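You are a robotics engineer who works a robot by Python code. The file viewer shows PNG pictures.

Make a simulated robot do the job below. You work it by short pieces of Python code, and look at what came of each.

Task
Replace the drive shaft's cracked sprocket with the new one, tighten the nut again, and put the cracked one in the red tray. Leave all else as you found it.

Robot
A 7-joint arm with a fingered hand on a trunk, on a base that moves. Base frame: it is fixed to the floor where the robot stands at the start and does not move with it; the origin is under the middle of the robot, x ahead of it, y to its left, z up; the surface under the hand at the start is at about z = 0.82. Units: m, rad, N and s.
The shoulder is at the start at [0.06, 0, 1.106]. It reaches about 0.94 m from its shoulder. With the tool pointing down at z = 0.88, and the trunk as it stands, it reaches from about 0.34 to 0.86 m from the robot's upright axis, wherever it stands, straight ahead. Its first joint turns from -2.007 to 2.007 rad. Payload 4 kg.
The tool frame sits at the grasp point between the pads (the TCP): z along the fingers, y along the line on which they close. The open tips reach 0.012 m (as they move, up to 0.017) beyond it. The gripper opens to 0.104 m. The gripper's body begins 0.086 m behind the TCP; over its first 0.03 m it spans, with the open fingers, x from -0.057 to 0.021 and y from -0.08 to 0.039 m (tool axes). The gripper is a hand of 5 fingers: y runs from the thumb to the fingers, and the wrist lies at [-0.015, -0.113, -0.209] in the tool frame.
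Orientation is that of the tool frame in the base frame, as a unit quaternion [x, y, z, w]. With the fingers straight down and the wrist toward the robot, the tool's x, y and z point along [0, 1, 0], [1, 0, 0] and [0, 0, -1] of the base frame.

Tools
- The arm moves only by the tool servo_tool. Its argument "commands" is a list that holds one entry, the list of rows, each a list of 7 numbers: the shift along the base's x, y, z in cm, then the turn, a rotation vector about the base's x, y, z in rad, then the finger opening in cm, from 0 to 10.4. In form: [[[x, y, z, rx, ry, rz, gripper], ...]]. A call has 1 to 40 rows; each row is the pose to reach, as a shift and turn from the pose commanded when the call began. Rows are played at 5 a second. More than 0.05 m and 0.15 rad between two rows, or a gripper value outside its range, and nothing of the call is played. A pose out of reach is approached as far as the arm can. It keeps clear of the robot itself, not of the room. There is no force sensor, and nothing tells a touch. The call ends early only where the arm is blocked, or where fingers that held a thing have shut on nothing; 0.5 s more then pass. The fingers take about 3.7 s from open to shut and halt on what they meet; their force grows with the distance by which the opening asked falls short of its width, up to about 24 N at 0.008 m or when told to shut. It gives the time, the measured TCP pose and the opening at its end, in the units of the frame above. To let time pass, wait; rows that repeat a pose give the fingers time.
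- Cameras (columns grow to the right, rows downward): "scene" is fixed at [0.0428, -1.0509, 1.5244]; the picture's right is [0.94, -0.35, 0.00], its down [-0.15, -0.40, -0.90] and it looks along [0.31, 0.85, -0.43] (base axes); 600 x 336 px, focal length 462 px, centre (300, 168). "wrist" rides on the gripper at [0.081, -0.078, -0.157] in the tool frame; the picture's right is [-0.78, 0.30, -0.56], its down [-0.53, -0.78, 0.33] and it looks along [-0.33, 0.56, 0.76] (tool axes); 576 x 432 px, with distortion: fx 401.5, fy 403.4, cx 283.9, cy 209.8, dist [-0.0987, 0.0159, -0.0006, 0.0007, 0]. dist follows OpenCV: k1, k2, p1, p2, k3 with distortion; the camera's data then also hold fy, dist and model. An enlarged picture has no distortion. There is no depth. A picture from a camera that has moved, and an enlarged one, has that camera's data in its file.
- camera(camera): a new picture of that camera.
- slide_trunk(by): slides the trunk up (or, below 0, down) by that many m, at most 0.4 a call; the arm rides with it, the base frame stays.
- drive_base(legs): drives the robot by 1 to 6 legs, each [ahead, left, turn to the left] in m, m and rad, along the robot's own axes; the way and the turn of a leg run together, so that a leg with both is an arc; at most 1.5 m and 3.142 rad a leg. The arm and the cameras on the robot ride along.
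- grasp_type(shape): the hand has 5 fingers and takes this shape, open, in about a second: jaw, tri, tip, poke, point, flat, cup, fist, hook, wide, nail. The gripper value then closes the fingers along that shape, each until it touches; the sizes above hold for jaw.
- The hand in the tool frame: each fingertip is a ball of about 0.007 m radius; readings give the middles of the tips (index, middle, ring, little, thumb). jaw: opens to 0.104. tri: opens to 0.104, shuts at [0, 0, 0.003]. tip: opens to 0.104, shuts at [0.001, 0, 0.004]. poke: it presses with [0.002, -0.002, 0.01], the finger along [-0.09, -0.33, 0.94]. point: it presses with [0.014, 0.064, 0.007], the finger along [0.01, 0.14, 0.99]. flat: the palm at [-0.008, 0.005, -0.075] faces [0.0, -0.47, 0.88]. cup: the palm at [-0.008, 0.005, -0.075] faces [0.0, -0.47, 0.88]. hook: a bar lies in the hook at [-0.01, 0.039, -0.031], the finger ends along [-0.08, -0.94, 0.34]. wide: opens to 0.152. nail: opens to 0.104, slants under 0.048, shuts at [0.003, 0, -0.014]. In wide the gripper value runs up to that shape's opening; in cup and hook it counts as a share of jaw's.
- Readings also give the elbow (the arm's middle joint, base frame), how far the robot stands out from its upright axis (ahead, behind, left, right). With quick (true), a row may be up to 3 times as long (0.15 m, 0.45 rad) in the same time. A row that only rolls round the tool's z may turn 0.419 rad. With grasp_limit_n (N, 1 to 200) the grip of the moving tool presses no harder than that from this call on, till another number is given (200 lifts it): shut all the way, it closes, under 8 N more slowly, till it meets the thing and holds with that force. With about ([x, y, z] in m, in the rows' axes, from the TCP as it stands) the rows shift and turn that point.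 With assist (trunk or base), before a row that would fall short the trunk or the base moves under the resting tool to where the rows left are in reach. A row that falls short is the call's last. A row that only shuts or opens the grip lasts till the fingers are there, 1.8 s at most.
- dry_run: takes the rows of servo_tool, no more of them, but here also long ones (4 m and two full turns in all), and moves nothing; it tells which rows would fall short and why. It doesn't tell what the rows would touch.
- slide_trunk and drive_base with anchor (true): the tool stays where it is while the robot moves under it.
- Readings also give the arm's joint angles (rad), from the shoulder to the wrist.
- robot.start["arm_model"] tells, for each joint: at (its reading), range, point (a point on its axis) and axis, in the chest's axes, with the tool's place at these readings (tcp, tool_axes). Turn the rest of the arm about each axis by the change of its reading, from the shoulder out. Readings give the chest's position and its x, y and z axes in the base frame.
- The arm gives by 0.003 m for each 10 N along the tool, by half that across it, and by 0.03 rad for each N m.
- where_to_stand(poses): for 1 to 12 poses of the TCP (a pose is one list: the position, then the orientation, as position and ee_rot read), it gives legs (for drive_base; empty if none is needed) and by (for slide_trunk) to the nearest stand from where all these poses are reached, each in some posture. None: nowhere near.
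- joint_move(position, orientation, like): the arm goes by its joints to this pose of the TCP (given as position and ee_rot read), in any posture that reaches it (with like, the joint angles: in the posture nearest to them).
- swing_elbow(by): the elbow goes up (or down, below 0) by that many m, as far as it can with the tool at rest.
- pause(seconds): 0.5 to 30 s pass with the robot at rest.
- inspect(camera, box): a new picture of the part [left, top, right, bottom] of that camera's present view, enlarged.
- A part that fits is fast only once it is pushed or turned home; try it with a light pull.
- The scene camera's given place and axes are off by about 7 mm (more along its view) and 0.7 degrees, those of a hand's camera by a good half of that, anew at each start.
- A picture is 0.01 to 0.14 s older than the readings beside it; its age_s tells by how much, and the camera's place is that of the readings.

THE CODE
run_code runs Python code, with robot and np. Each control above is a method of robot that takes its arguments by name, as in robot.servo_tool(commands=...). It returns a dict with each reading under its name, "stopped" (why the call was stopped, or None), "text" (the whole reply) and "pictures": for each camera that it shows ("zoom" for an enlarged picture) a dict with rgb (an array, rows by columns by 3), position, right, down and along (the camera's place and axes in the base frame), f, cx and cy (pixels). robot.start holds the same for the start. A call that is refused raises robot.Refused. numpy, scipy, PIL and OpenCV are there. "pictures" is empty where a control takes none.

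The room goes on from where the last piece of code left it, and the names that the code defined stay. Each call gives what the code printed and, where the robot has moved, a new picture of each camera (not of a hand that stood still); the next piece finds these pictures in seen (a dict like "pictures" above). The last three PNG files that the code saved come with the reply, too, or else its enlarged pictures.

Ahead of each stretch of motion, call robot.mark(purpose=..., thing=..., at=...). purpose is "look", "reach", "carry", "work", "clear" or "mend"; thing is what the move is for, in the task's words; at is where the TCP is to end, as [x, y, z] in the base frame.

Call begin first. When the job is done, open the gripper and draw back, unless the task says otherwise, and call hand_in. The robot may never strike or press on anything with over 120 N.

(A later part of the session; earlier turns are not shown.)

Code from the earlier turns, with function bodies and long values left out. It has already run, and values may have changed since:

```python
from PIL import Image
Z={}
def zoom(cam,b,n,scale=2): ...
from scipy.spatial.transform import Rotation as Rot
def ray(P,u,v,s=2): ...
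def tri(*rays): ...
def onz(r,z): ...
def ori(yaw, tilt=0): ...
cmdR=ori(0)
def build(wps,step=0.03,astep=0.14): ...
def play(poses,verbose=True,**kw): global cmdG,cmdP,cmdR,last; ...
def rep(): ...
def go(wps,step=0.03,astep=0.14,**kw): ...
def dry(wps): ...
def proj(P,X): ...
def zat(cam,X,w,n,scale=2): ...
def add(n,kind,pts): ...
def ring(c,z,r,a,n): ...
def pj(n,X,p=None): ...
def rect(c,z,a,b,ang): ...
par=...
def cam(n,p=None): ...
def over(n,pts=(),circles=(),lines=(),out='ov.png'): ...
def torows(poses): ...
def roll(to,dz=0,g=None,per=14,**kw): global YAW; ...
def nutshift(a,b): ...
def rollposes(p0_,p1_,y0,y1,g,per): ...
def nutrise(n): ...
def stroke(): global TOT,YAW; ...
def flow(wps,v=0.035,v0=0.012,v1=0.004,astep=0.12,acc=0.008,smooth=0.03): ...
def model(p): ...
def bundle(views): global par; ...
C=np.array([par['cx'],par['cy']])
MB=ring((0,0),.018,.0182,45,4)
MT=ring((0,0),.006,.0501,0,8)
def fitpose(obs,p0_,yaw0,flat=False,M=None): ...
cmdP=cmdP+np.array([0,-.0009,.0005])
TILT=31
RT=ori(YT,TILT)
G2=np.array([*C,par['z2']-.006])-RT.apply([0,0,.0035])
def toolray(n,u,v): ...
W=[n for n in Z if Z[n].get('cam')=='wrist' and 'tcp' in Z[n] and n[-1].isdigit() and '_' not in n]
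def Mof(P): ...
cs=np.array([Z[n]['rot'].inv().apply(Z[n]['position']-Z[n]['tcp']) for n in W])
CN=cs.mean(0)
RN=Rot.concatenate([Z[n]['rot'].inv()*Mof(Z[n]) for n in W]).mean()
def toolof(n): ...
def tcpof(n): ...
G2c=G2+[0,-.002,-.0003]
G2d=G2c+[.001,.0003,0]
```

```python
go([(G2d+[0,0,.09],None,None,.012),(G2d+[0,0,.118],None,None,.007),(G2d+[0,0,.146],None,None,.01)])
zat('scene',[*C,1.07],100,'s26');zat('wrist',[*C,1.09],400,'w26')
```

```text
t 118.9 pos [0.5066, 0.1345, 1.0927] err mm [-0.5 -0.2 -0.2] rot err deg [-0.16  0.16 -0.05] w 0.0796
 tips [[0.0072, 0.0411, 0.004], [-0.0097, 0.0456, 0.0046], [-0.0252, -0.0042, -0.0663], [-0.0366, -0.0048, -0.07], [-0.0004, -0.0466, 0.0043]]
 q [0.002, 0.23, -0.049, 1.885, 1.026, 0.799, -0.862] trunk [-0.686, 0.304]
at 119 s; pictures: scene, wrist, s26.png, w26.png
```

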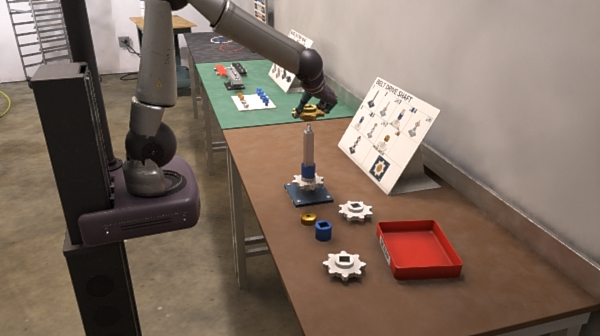

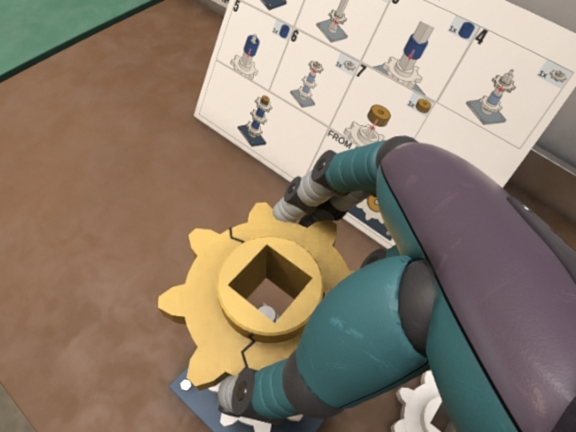

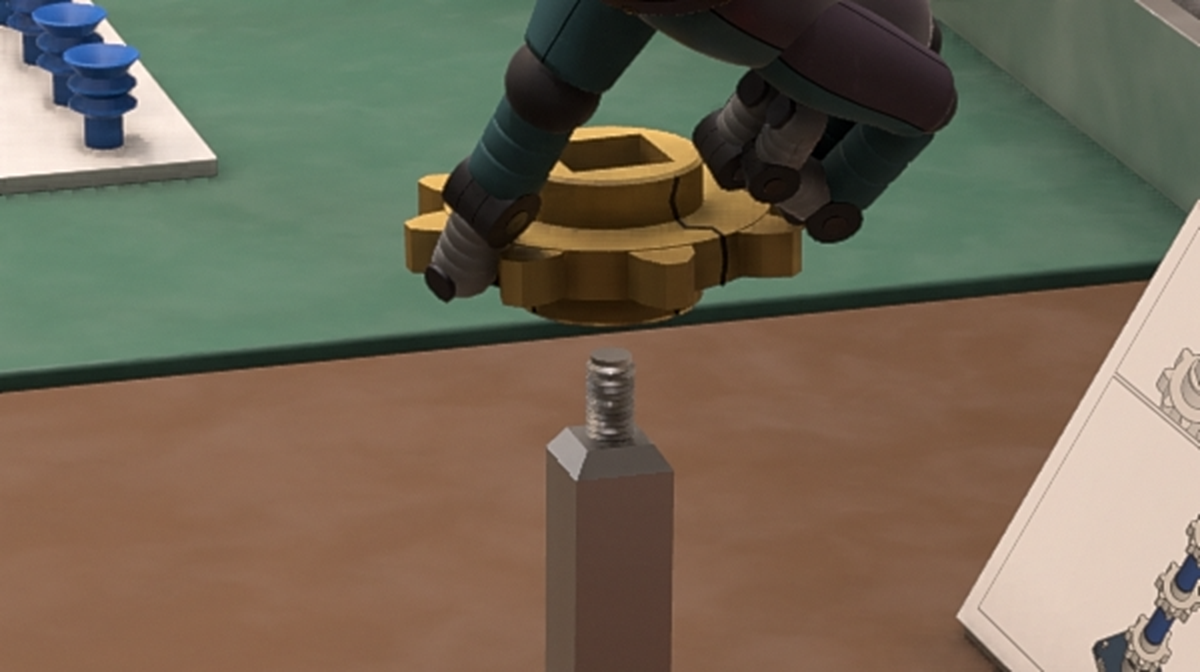

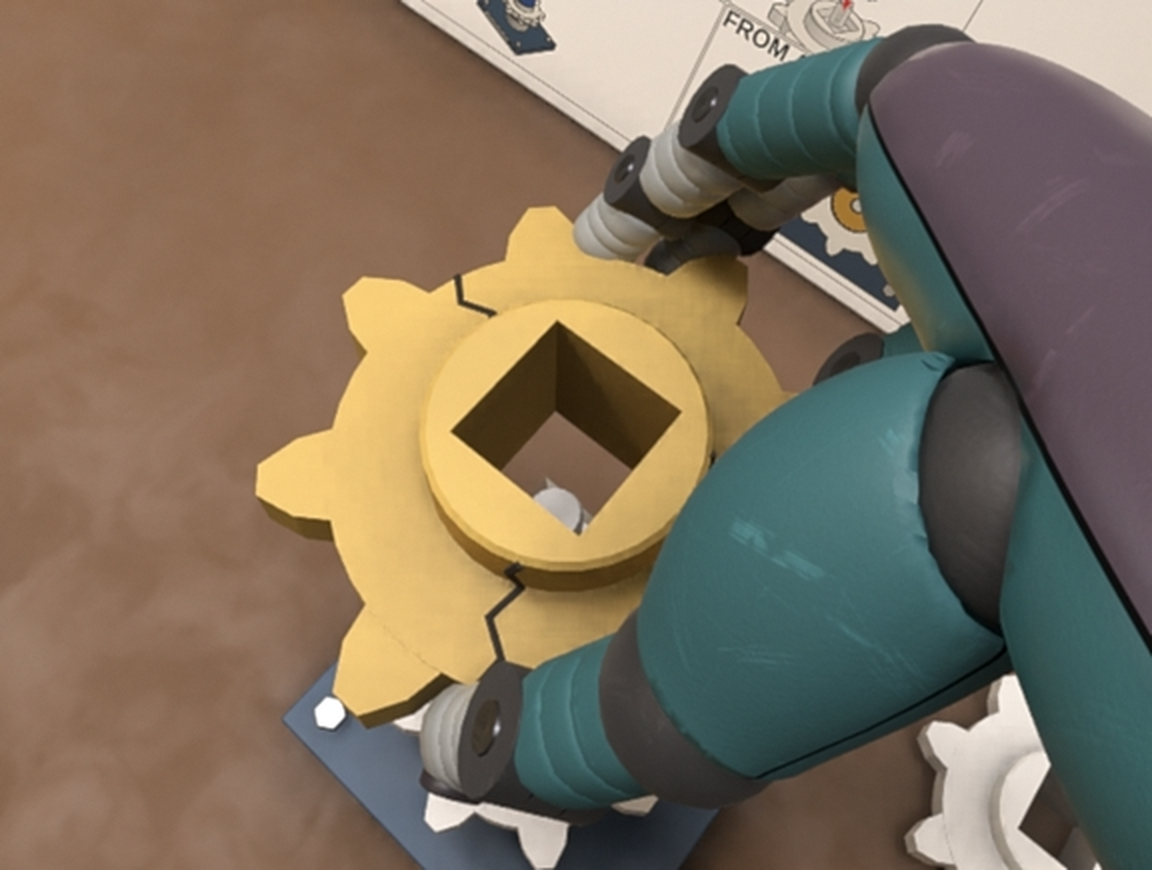

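```python
x=fitpose([('w26','b',[(450,431),(557,320),(682,411),(580,536)]),('w26','t',[(541,207),(351,286),(256,476),(345,705)]),('s26','b',[(638,134),(674,160),(577,171)]),('s26','t',[(683,264),(513,262),(798,232)])],[*C,1.09],0)
print('rel',x[:3]-cmdP,'in tool',cmdR.inv().apply(x[:3]-tcpof('w26')))
Z['new']=dict(Z['new']);Z['new']['cam']='scene'
TR=[]
for a,b in [((258,61),(424,563)),((456,53),(170,130)),((556,208),(606,80)),((324,221),(822,434))]:
    p,e=tri(ray(cam('new'),*a,s=1),ray(cam('w1t'),*b));TR.append(p);print(p,np.round(e,4))
TR=np.array(TR);print(TR.mean(0))
```

```text
centre [0.5026 0.1348 1.0904] yaw -1.6 tilt x -1.5 y 0.1 rms 2.3
rel [-0.0046  0.0001 -0.0026] in tool [ 0.0001 -0.0027  0.002 ]
[ 0.6002 -0.1351  0.8602] [0.0006 0.0006]
[ 0.7468 -0.1774  0.8616] [0. 0.]
[ 0.6969 -0.361   0.8606] [0.0003 0.0003]
[ 0.5479 -0.3209  0.86  ] [0.0002 0.0002]
[ 0.6479 -0.2486  0.8606]
at 119 s; pictures: none, as the robot has not moved
```

```python
TP=np.array([.650,-.2336,.8455]);RTr=ori(-5,TILT)
robot.mark(purpose='carry',thing='cracked sprocket',at=[float(x) for x in TP])
ps=flow([([.55,.02,1.095],ori(12,TILT),None),([*TP[:2],.95],RTr,None),(TP,None,None)],v1=0.003)
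t=robot.dry_run(commands=[[[float(x) for x in r] for r in torows(ps)]])['text'];print(t)
if t.startswith('every'):
    play(ps)
    zat('scene',TP,110,'s27');zat('wrist',TP,400,'w27')
```

```text
every row is in reach
fingertips at the last pose, as now bent (base frame): [[0.692, -0.227, 0.846], [0.695, -0.242, 0.838], [0.642, -0.288, 0.889], [0.639, -0.3, 0.887], [0.604, -0.227, 0.842]]
t 124.1 pos [0.652, -0.2331, 0.846] err mm [2.  0.5 0.5] rot err deg [ 0.04 -0.13  0.  ] w 0.0795
 tips [[0.0072, 0.0411, 0.004], [-0.0092, 0.0444, 0.0039], [-0.0252, -0.0042, -0.0663], [-0.0366, -0.0048, -0.07], [-0.0004, -0.0466, 0.0043]]
 q [0.536, 1.147, -0.18, 1.166, 1.307, 0.906, -1.223] trunk [-0.686, 0.304]
at 124 s; pictures: scene, wrist, s27.png, w27.png
```

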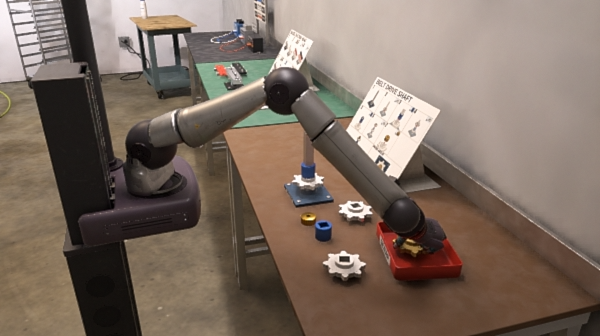

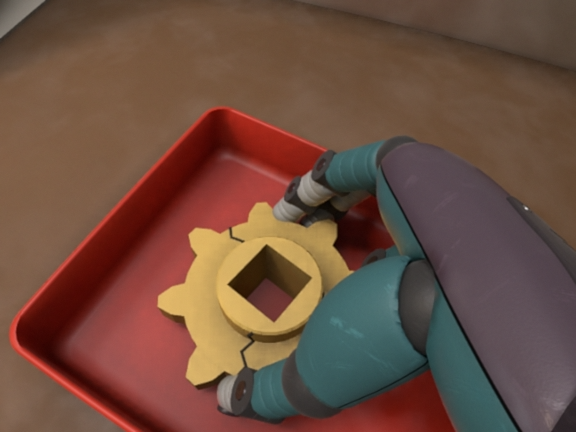

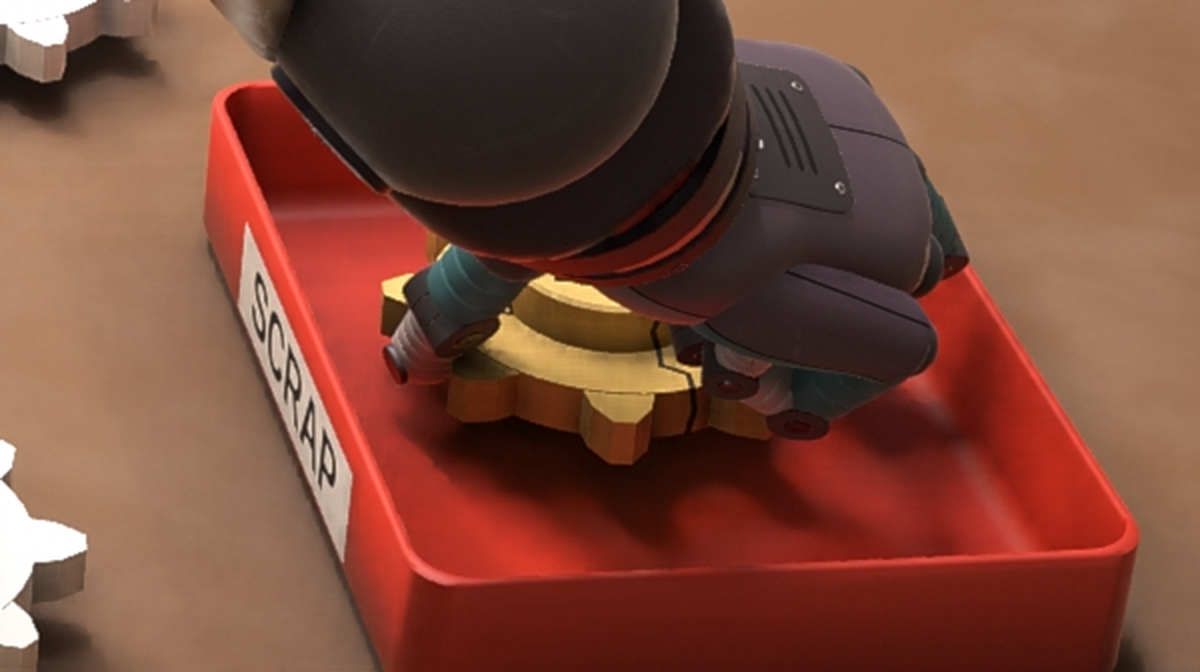

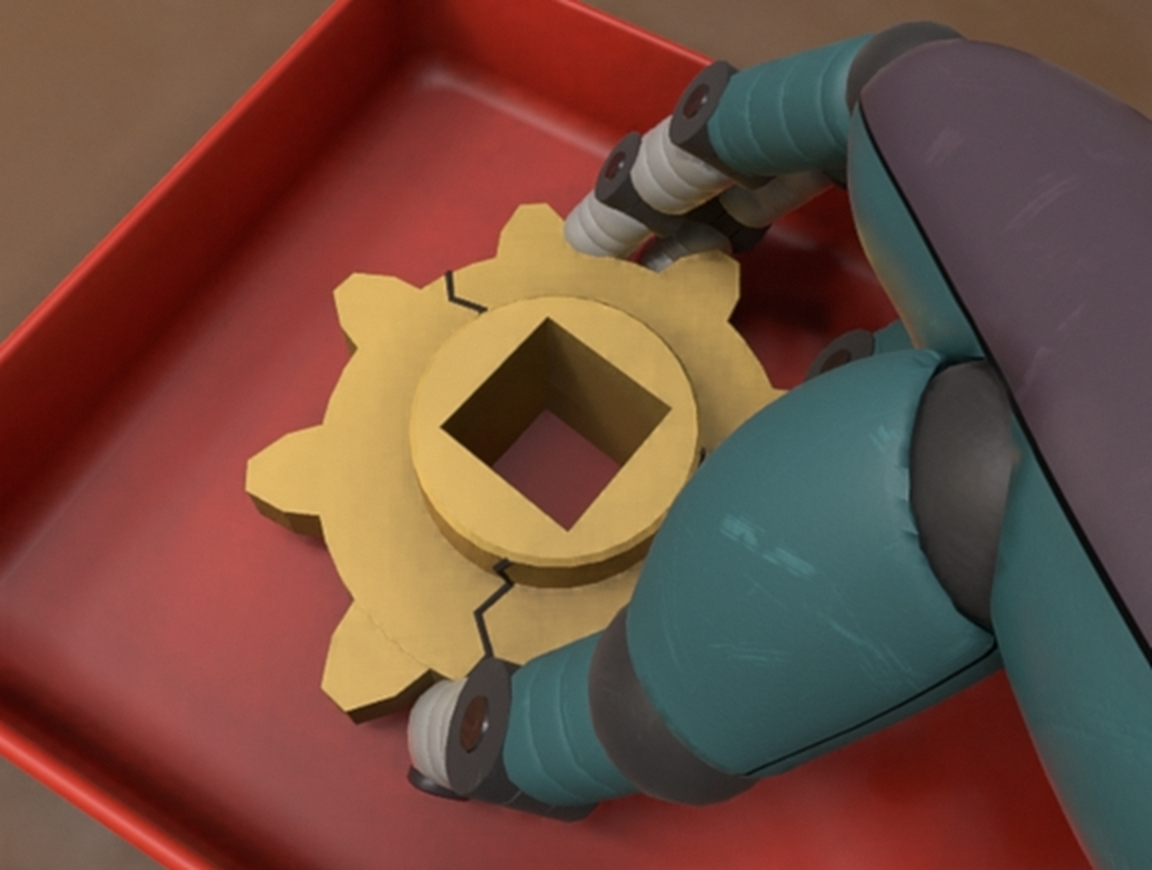

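```python
p=TP-[0,0,.0015]
play([(p,cmdR,0)],verbose=False)
robot.mark(purpose='clear',thing='cracked sprocket',at=[.65,-.2336,.91])
play([(p,cmdR,9.6)],verbose=False)
RN_=ori(-1.5,TILT)
GN=np.array([par['nx'],par['ny'],par['zt']+.018])-RN_.apply([0,-.0015,.0037]);print(GN)
robot.mark(purpose='reach',thing='new sprocket',at=[float(x) for x in GN])
ps=flow([([*TP[:2],.915],None,None),([*GN[:2],.915],RN_,9.9),([*GN[:2],.872],None,None)],v0=.008,v1=0.008,smooth=.02)
t=robot.dry_run(commands=[[[float(x) for x in r] for r in torows(ps+[(GN,RN_,9.8)])]])['text'];print(t)
if t.startswith('every'):
    play(ps)
    zat('scene',GN,110,'s28');zat('wrist',GN,340,'w28')
```

```text
[ 0.4518 -0.2502  0.8425]
every row is in reach
fingertips at the last pose, as now bent (base frame): [[0.507, -0.241, 0.844], [0.507, -0.257, 0.835], [0.445, -0.3, 0.879], [0.442, -0.313, 0.878], [0.396, -0.246, 0.84]]
t 129.6 pos [0.4516, -0.2511, 0.8727] err mm [-0.2 -0.9  0.7] rot err deg [-0.23 -0.02  0.06] w 0.0972
 tips [[0.0095, 0.0554, 0.0045], [-0.0093, 0.058, 0.0048], [-0.0249, -0.0062, -0.0554], [-0.0366, -0.0085, -0.0617], [-0.0006, -0.0566, 0.0026]]
 q [0.759, 0.867, -0.225, 1.7, 1.281, 1.051, -1.655] trunk [-0.686, 0.304]
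at 130 s; pictures: scene, wrist, s28.png, w28.png
```

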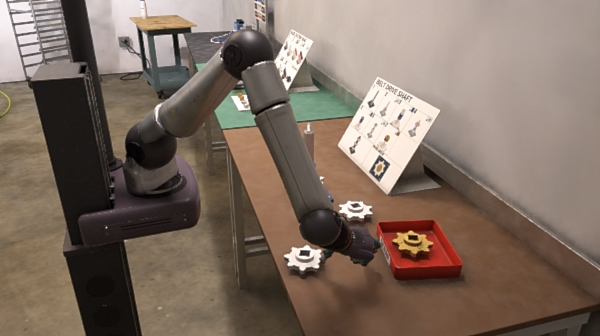

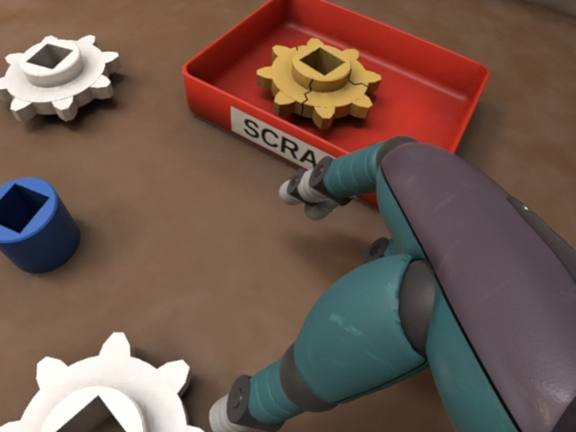

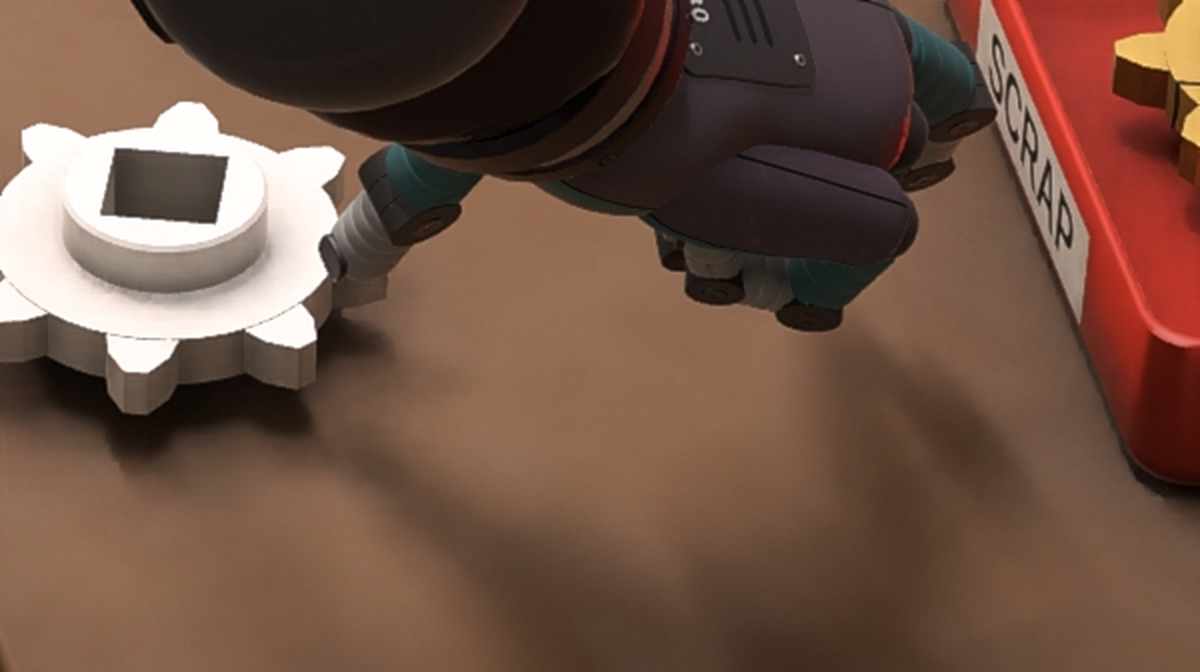

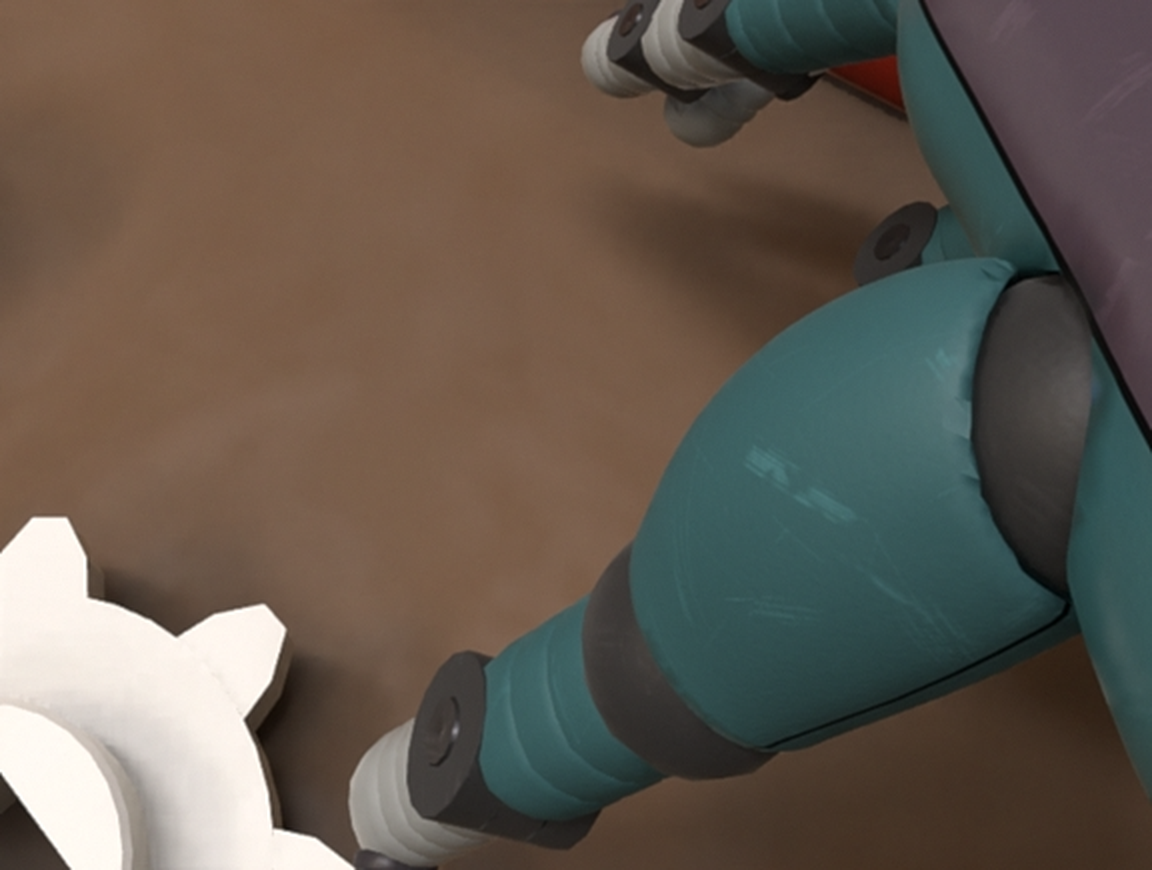

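```python
zat('scene',[.37,-.19,.845],100,'s29');zat('wrist',[.38,-.19,.845],240,'w29')
r=robot.camera(camera='scene');Image.fromarray(r['pictures']['scene']['rgb']).resize((1200,672),Image.LANCZOS).save('full.png')
print(np.array([p[0] for p in ps]))
```

```text
[[ 0.65   -0.2336  0.852 ]
 [ 0.65   -0.2336  0.8659]
 [ 0.65   -0.2336  0.8862]
 [ 0.6453 -0.234   0.9087]
 [ 0.6175 -0.2363  0.915 ]
 [ 0.5826 -0.2393  0.915 ]
 [ 0.5477 -0.2422  0.915 ]
 [ 0.5128 -0.2451  0.915 ]
 [ 0.4809 -0.2478  0.915 ]
 [ 0.4593 -0.2496  0.9113]
 [ 0.4523 -0.2502  0.8994]
 [ 0.4518 -0.2502  0.887 ]
 [ 0.4518 -0.2502  0.879 ]
 [ 0.4518 -0.2502  0.872 ]]
at 130 s; pictures: s29.png, w29.png, full.png
```

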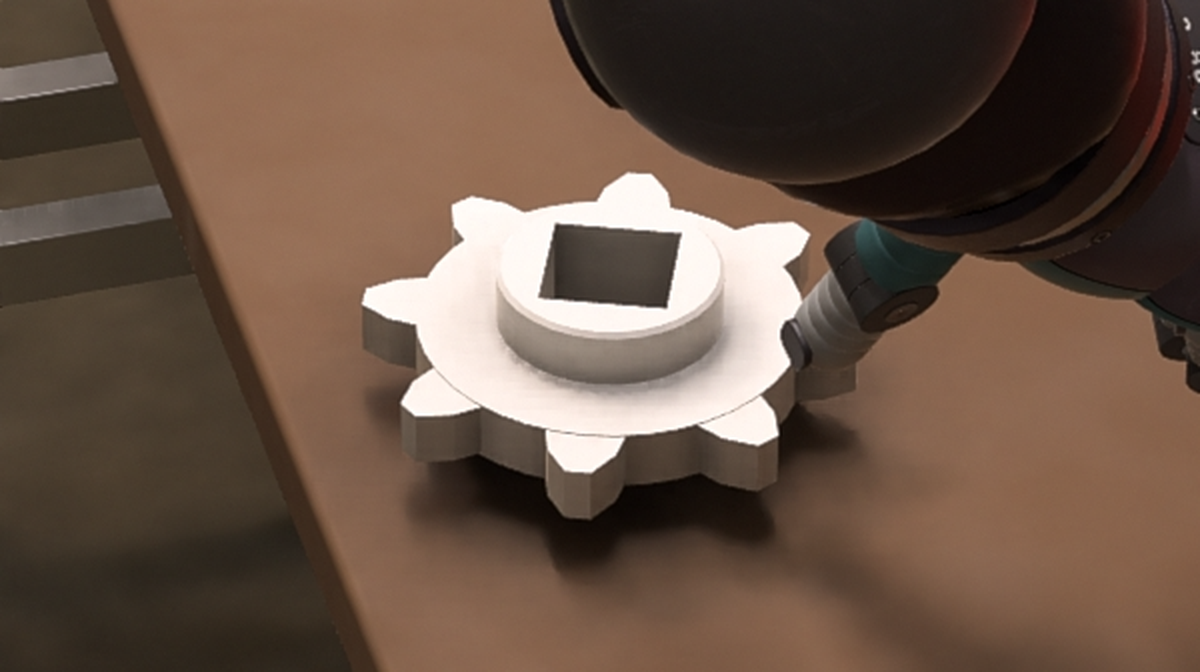

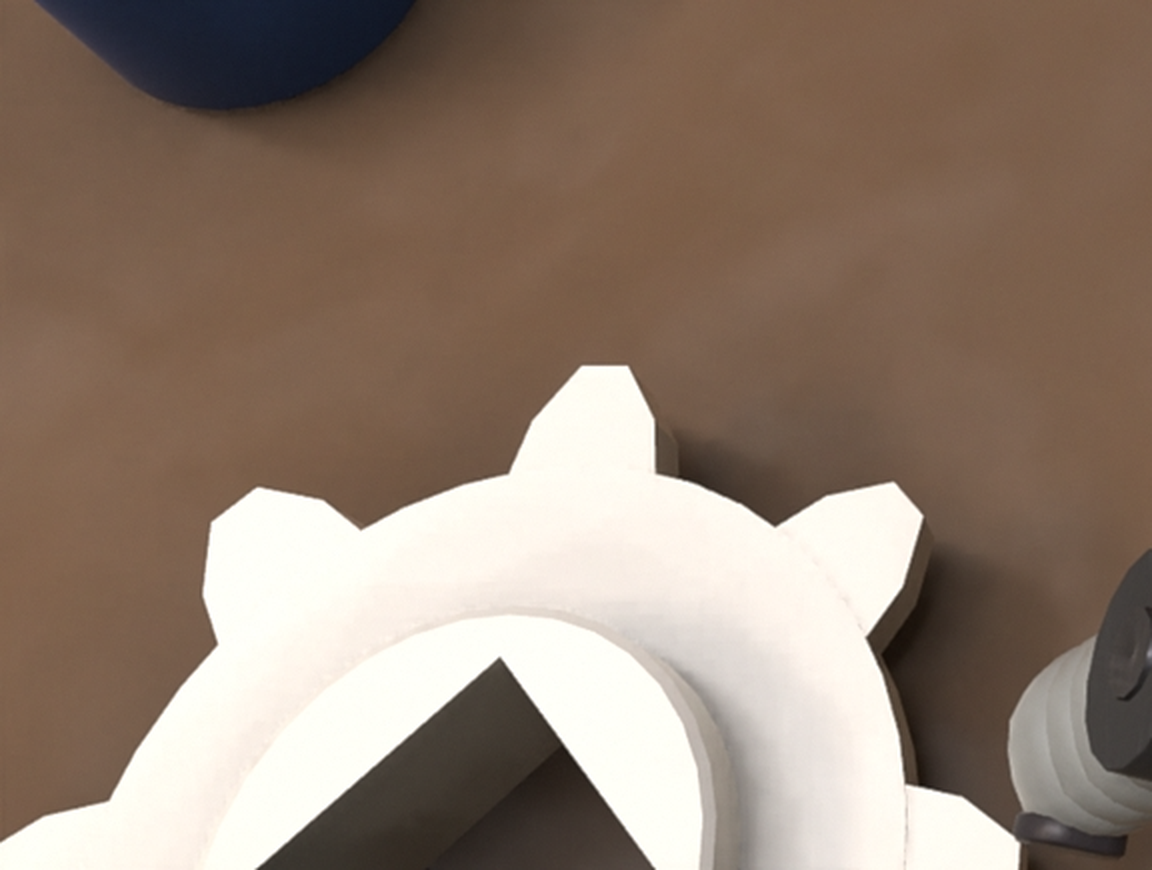

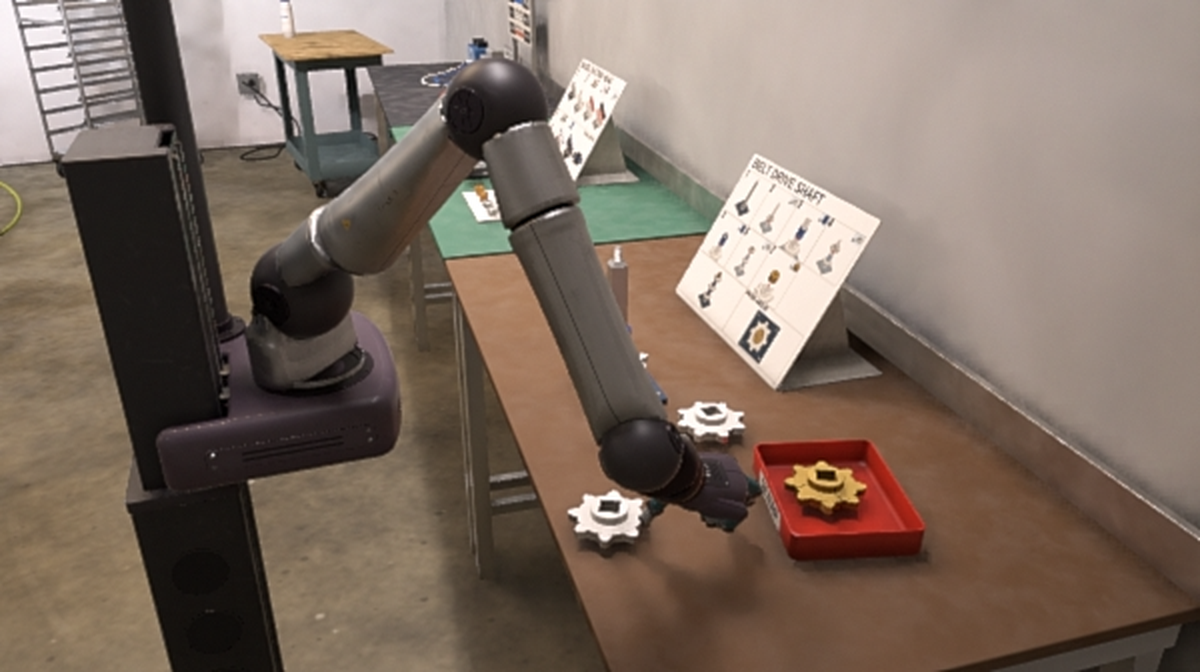

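```python
xn=fitpose([('w29','b',[(500,656)]),('w29','t',[(605,365),(235,504),(908,499)]),('s29','b',[(554,223),(682,232),(668,308),(539,298)]),('s29','t',[(638,174),(461,201),(364,296),(409,411),(577,472),(770,440),(805,228)])],[.372,-.19,.8393],-24)
RN_=ori(np.degrees(xn[3])+21,TILT)
GN=np.array([xn[0],xn[1],par['zt']+.018])-RN_.apply([0,-.0015,.0037]);print(GN)
robot.mark(purpose='reach',thing='new sprocket',at=[float(x) for x in GN])
ps=flow([([.44,-.242,.89],None,None),([*GN[:2],.89],RN_,9.9),([*GN[:2],.87],None,None)],v0=.012,v1=0.008,smooth=.012)
t=robot.dry_run(commands=[[[float(x) for x in r] for r in torows(ps+[(GN,RN_,9.8)])]])['text'];print(t)
if t.startswith('every'):
    play(ps)
    zat('scene',GN,110,'s30');zat('wrist',GN,340,'w30')
```

```text
centre [ 0.3706 -0.1942  0.8386] yaw -27.4 tilt x -0.2 y 0.1 rms 1.5
[ 0.3719 -0.1963  0.8425]
every row is in reach
fingertips at the last pose, as now bent (base frame): [[0.429, -0.192, 0.844], [0.428, -0.207, 0.835], [0.36, -0.244, 0.877], [0.357, -0.257, 0.877], [0.316, -0.188, 0.84]]
t 131.7 pos [0.3709, -0.1955, 0.8711] err mm [-1.   0.8  1.1] rot err deg [-0.09  0.47 -0.13] w 0.0972
 tips [[0.0095, 0.0554, 0.0045], [-0.0093, 0.058, 0.0048], [-0.0249, -0.0062, -0.0554], [-0.0366, -0.0085, -0.0617], [-0.0006, -0.0566, 0.0026]]
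 q [0.831, 0.73, -0.22, 2.066, 1.4, 0.974, -1.904] trunk [-0.686, 0.304]
at 132 s; pictures: scene, wrist, s30.png, w30.png
```

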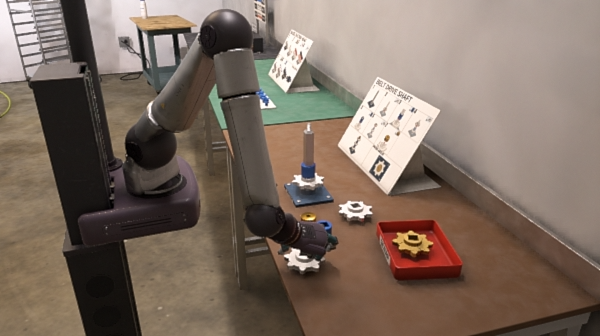

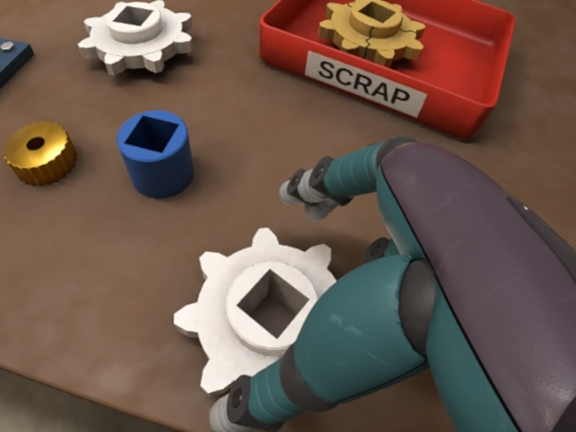

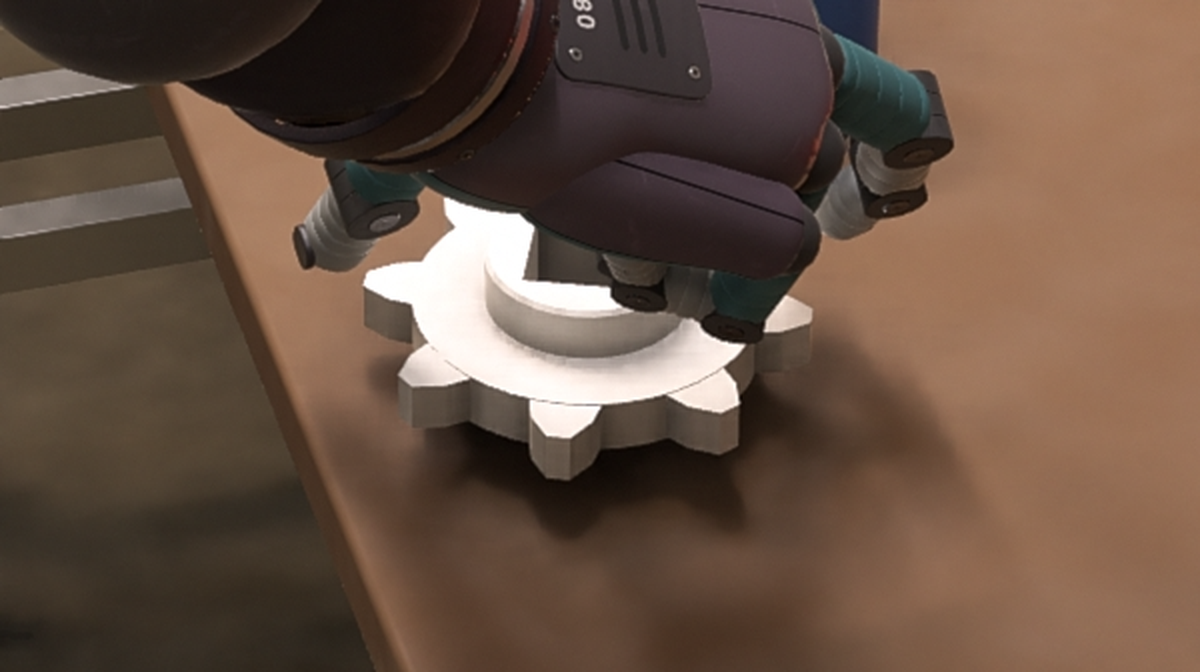

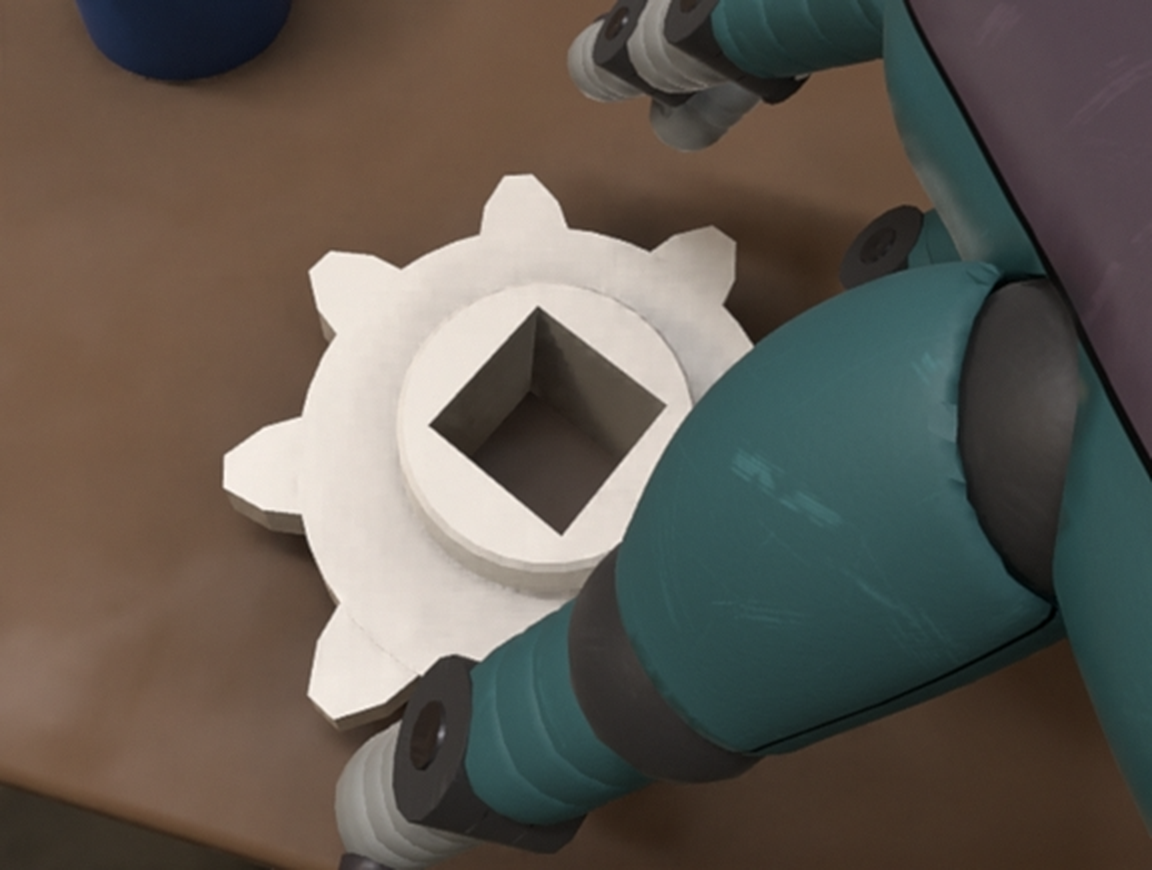

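```python
xn=fitpose([('w30','b',[(428,425),(538,305),(666,405),(562,535)]),('w30','t',[(517,175),(319,260),(223,471),(321,707),(725,234)])],xn[:3],-27.4,flat=True)
off=(tcpof('w30')+Z['w30']['tcp'])/2-cmdP;print(off,tcpof('w30')-cmdP)
rel=xn[:3]-tcpof('w30')
GN2=cmdP+rel-RN_.apply([0,-.0015,.0037]);print(GN2)
GN2[2]=(GN2[2]+GN[2]-off[2])/2
play(build([(GN2,None,9.4,0.007)])+[(GN2,cmdR,0)],grasp_limit_n=14)
zat('scene',GN,100,'s31');zat('wrist',GN,400,'w31')
```

```text
centre [ 0.3707 -0.194   0.8379] yaw -27.4 tilt x 0.0 y 0.0 rms 0.7
[-0.0012  0.0015  0.0007] [-0.0015  0.0023  0.0003]
[ 0.3734 -0.1983  0.8408]
t 134.9 pos [0.3723, -0.1967, 0.843] err mm [-1.1  1.6  1.7] rot err deg [-0.02  0.34  0.01] w 0.0743
 tips [[0.0075, 0.0415, 0.0035], [-0.0072, 0.0437, 0.0037], [-0.0254, -0.0068, -0.0617], [-0.0369, -0.0068, -0.0664], [0.0001, -0.0473, 0.0035]]
 q [0.848, 0.815, -0.197, 2.033, 1.443, 0.962, -1.967] trunk [-0.686, 0.304]
at 135 s; pictures: scene, wrist, s31.png, w31.png
```

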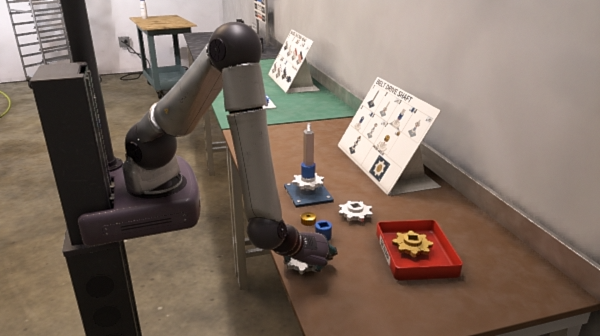

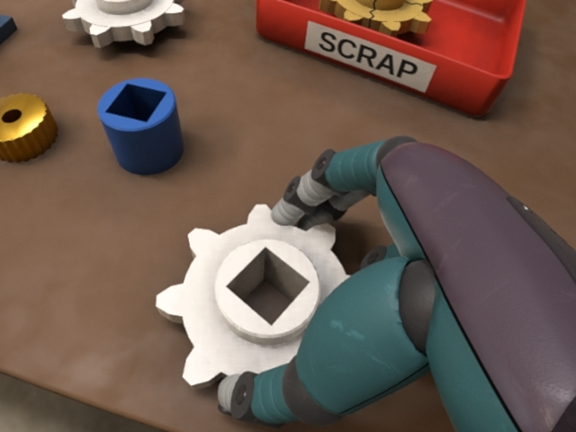

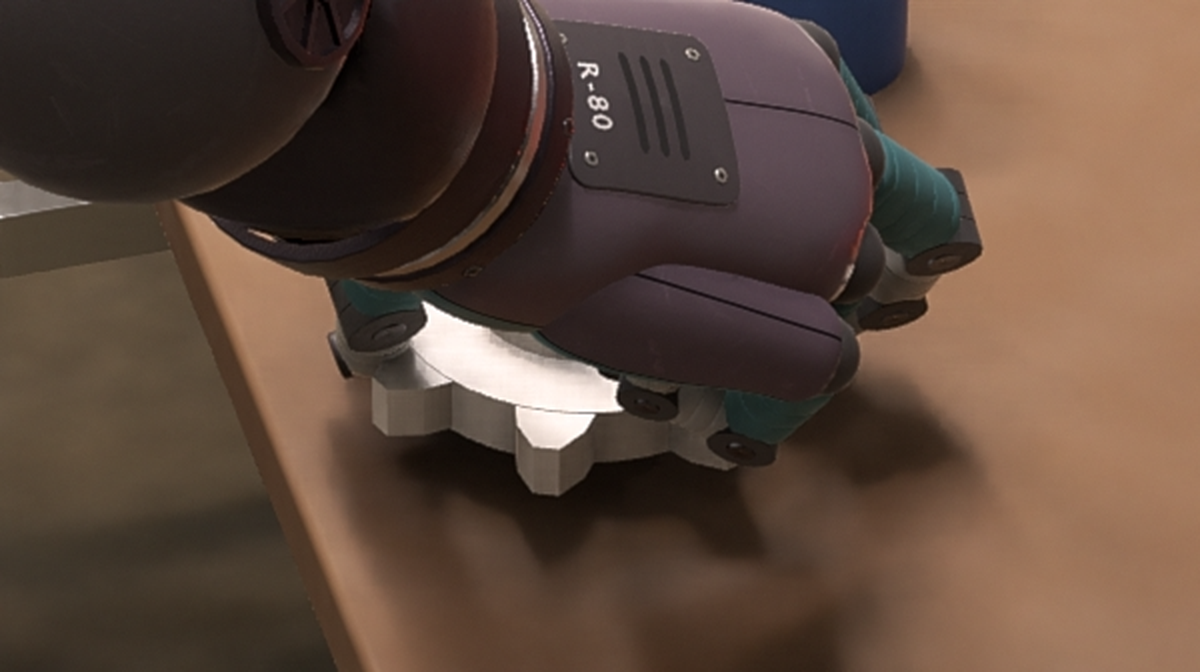

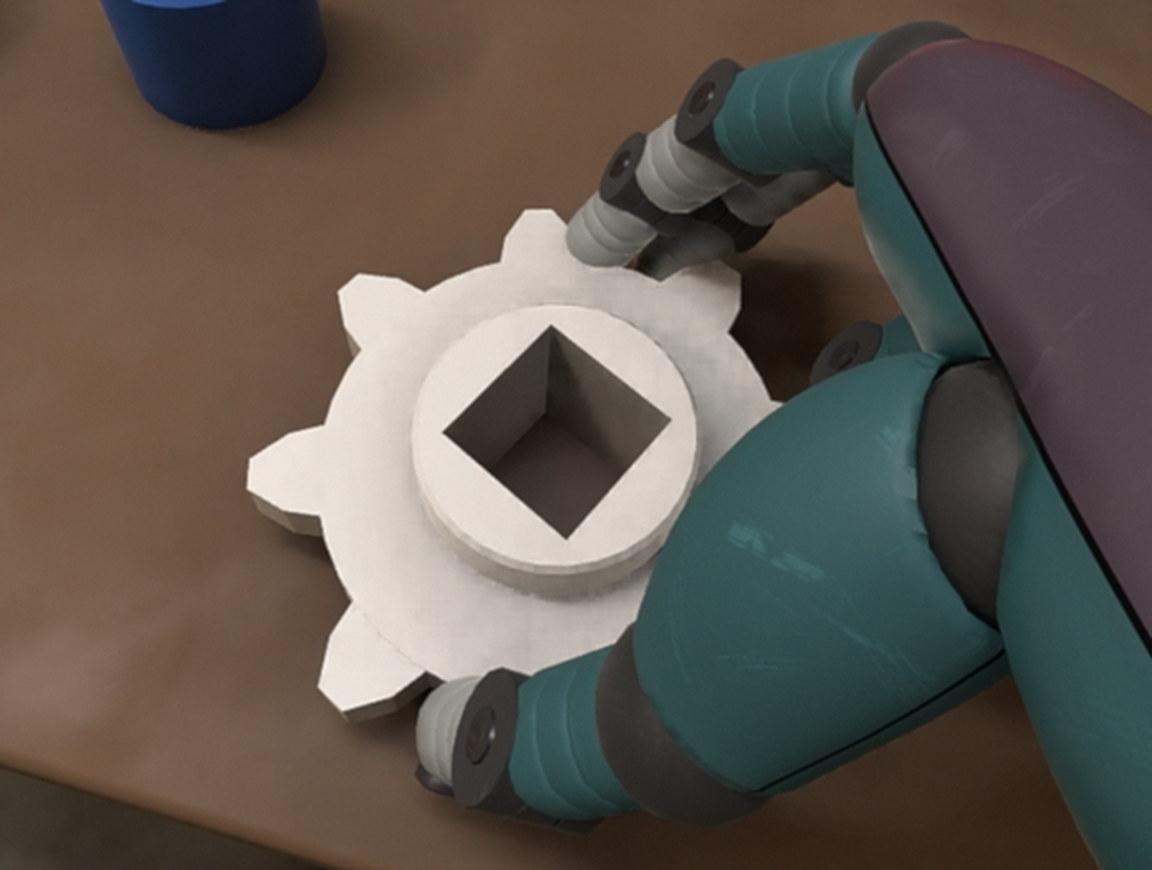

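```python
x=fitpose([('w31','b',[(441,432),(551,323),(671,420),(566,540)]),('w31','t',[(539,209),(346,282),(248,474),(331,700),(731,270)])],xn[:3],-28)
def held(x,n):
    p,R=toolof(n);Ro=Rot.from_rotvec([x[4],x[5],0])*Rot.from_euler('z',x[3])
    return R.inv().apply(x[:3]-p),R.inv()*Ro
hp,hR=held(x,'w31');print(hp)
AS=-3.5
Rt=Rot.from_euler('z',AS,degrees=True)*hR.inv();print(np.degrees((Rt*RT.inv()).as_rotvec()))
Pt=np.array([*C,1.086])-Rt.apply(hp)
robot.mark(purpose='carry',thing='new sprocket',at=[float(Pt[0]),float(Pt[1]),.948])
ps=flow([(cmdP+[0,0,.05],None,None),([.45,-.01,1.10],ori(10,TILT),None),(Pt+[0,0,.015],Rt,None),(Pt,None,None)],v0=.006,v1=0.005,smooth=.025)
t=robot.dry_run(commands=[[[float(x) for x in r] for r in torows(ps+[(Pt-[0,0,.142],Rt,0)])]])['text'];print(t)
if t.startswith('every'):
    play(ps)
    zat('scene',[*C,1.07],100,'s32');zat('wrist',[*C,1.09],400,'w32')
```

```text
centre [ 0.3701 -0.1954  0.8376] yaw -28.9 tilt x -0.1 y 0.5 rms 1.2
[-0.0005 -0.003   0.0057]
[ 0.178  -0.1601 -0.3468]
every row is in reach
fingertips at the last pose, as now bent (base frame): [[0.545, 0.159, 0.95], [0.553, 0.147, 0.942], [0.52, 0.085, 0.989], [0.524, 0.073, 0.988], [0.465, 0.124, 0.947]]
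t 140.2 pos [0.51, 0.1398, 1.093] err mm [0.8 3.1 1.8] rot err deg [-0.11  0.23 -0.18] w 0.0672
 tips [[0.0076, 0.0295, 0.0043], [-0.0113, 0.043, 0.0035], [-0.0252, -0.0038, -0.0655], [-0.0371, -0.0047, -0.0718], [0.0001, -0.0427, 0.004]]
 q [0.131, 0.234, 0.113, 1.887, 0.993, 0.754, -0.833] trunk [-0.686, 0.304]
at 140 s; pictures: scene, wrist, s32.png, w32.png
```

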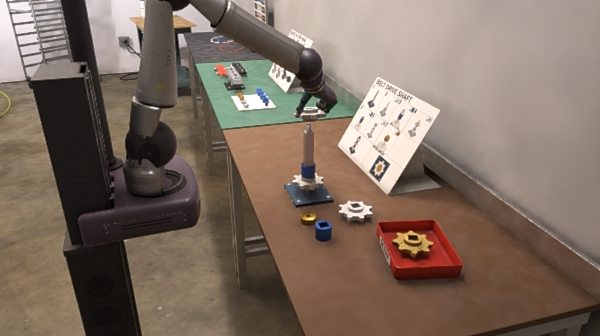

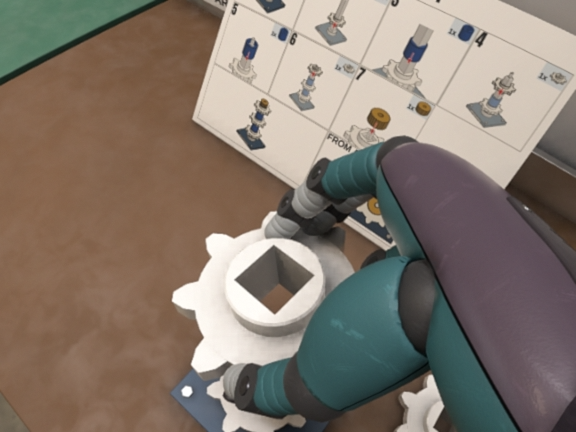

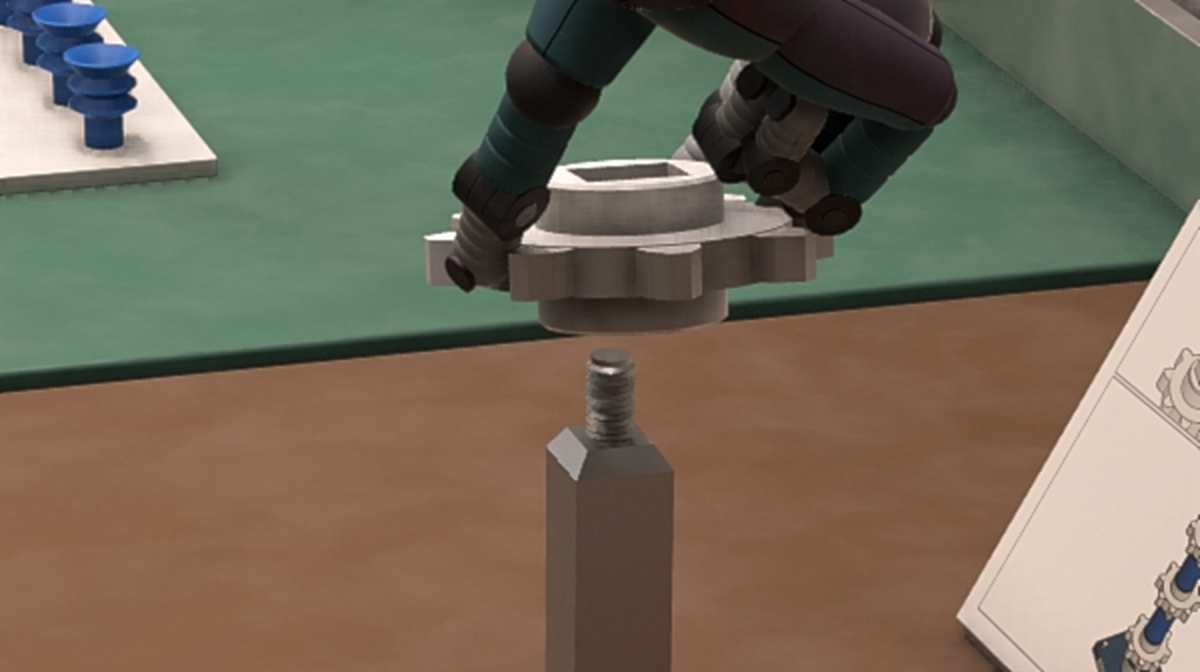

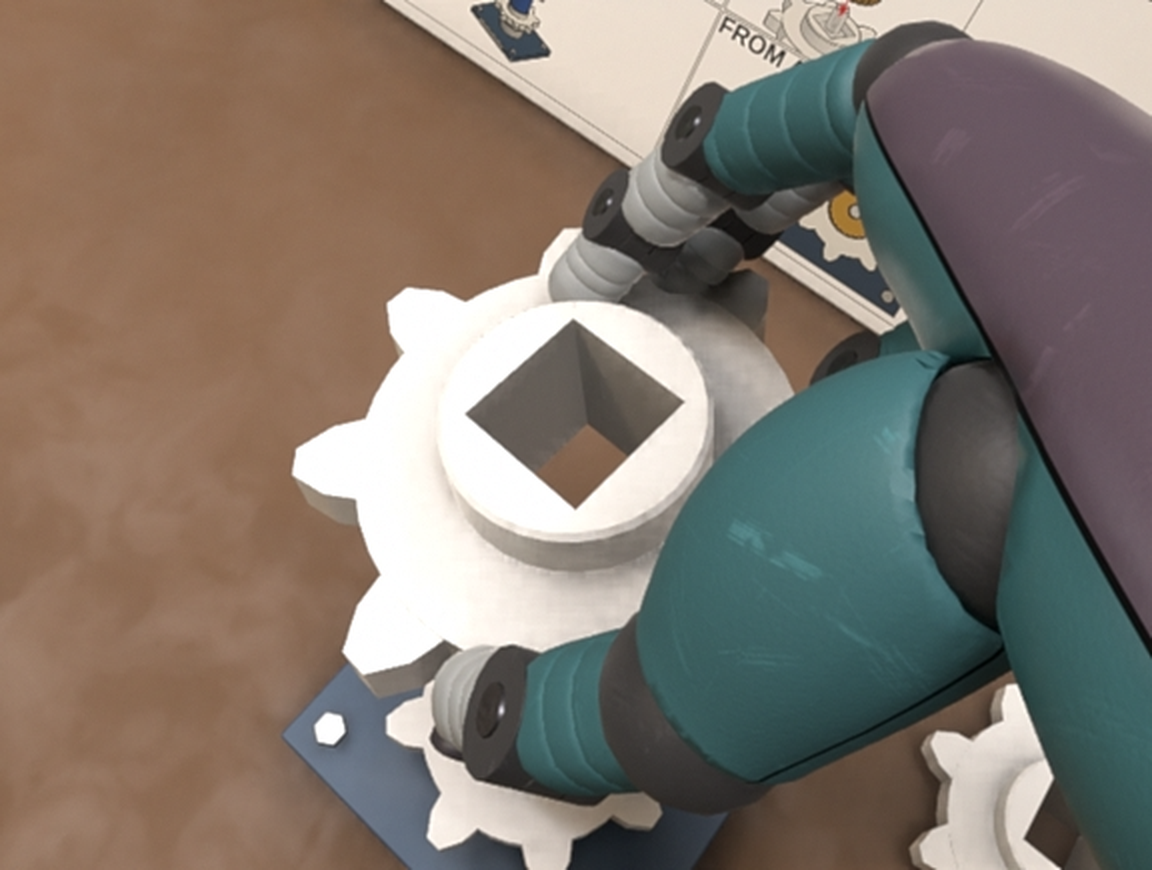

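```python
MM={'b':MB,'t':MT,'l':ring((0,0),-.018,.0182,45,4),'u':ring((0,0),-.006,.0501,0,8)}
x=fitpose([('w32','b',[(465,413),(574,318),(685,402),(576,511)]),('w32','l',[(589,425)]),('w32','t',[(396,296),(295,459),(354,665)]),
 ('s32','b',[(565,168),(666,162),(691,175),(587,182)]),('s32','t',[(686,253),(520,256),(810,235),(425,238)]),('s32','u',[(688,300),(523,301),(813,280),(427,284)])],[*C,1.087],-3,M=MM)
hp,hR=held(x,'w32');print(hp,tcpof('w32')-cmdP)
Ro=Rot.from_rotvec([x[4],x[5],0])*Rot.from_euler('z',x[3])
print('tips in sprocket frame',hR.inv().apply(np.array(last['fingertips'])-hp))
tr=lambda L:Ro.apply(L)+x[:3]
over('s32',lines=[tr(ring((0,0),-.017,.023,0,40)),tr(ring((0,0),.017,.023,0,40)),tr(ring((0,0),.006,.039,0,40))],out='o1.png')
Rt=Rot.from_euler('z',AS,degrees=True)*hR.inv();print(np.degrees((Rt*cmdR.inv()).as_rotvec()),Rt.as_matrix())
```

```text
centre [0.5116 0.1382 1.0837] yaw -7.9 tilt x -10.2 y 1.0 rms 3.3
[-0.0061  0.0011  0.0077] [0.001  0.0024 0.0023]
tips in sprocket frame [[ 0.0211  0.0195  0.0135]
 [ 0.0405  0.0124  0.0029]
 [ 0.0201 -0.0591  0.043 ]
 [ 0.0253 -0.0713  0.0401]
 [-0.0406 -0.0174  0.0037]]
[ 9.9654 -0.3972  4.1133] [[-0.3363  0.9206 -0.1983]
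 [ 0.6861  0.3838  0.618 ]
 [ 0.6451  0.0718 -0.7607]]
at 140 s; pictures: o1.png
```

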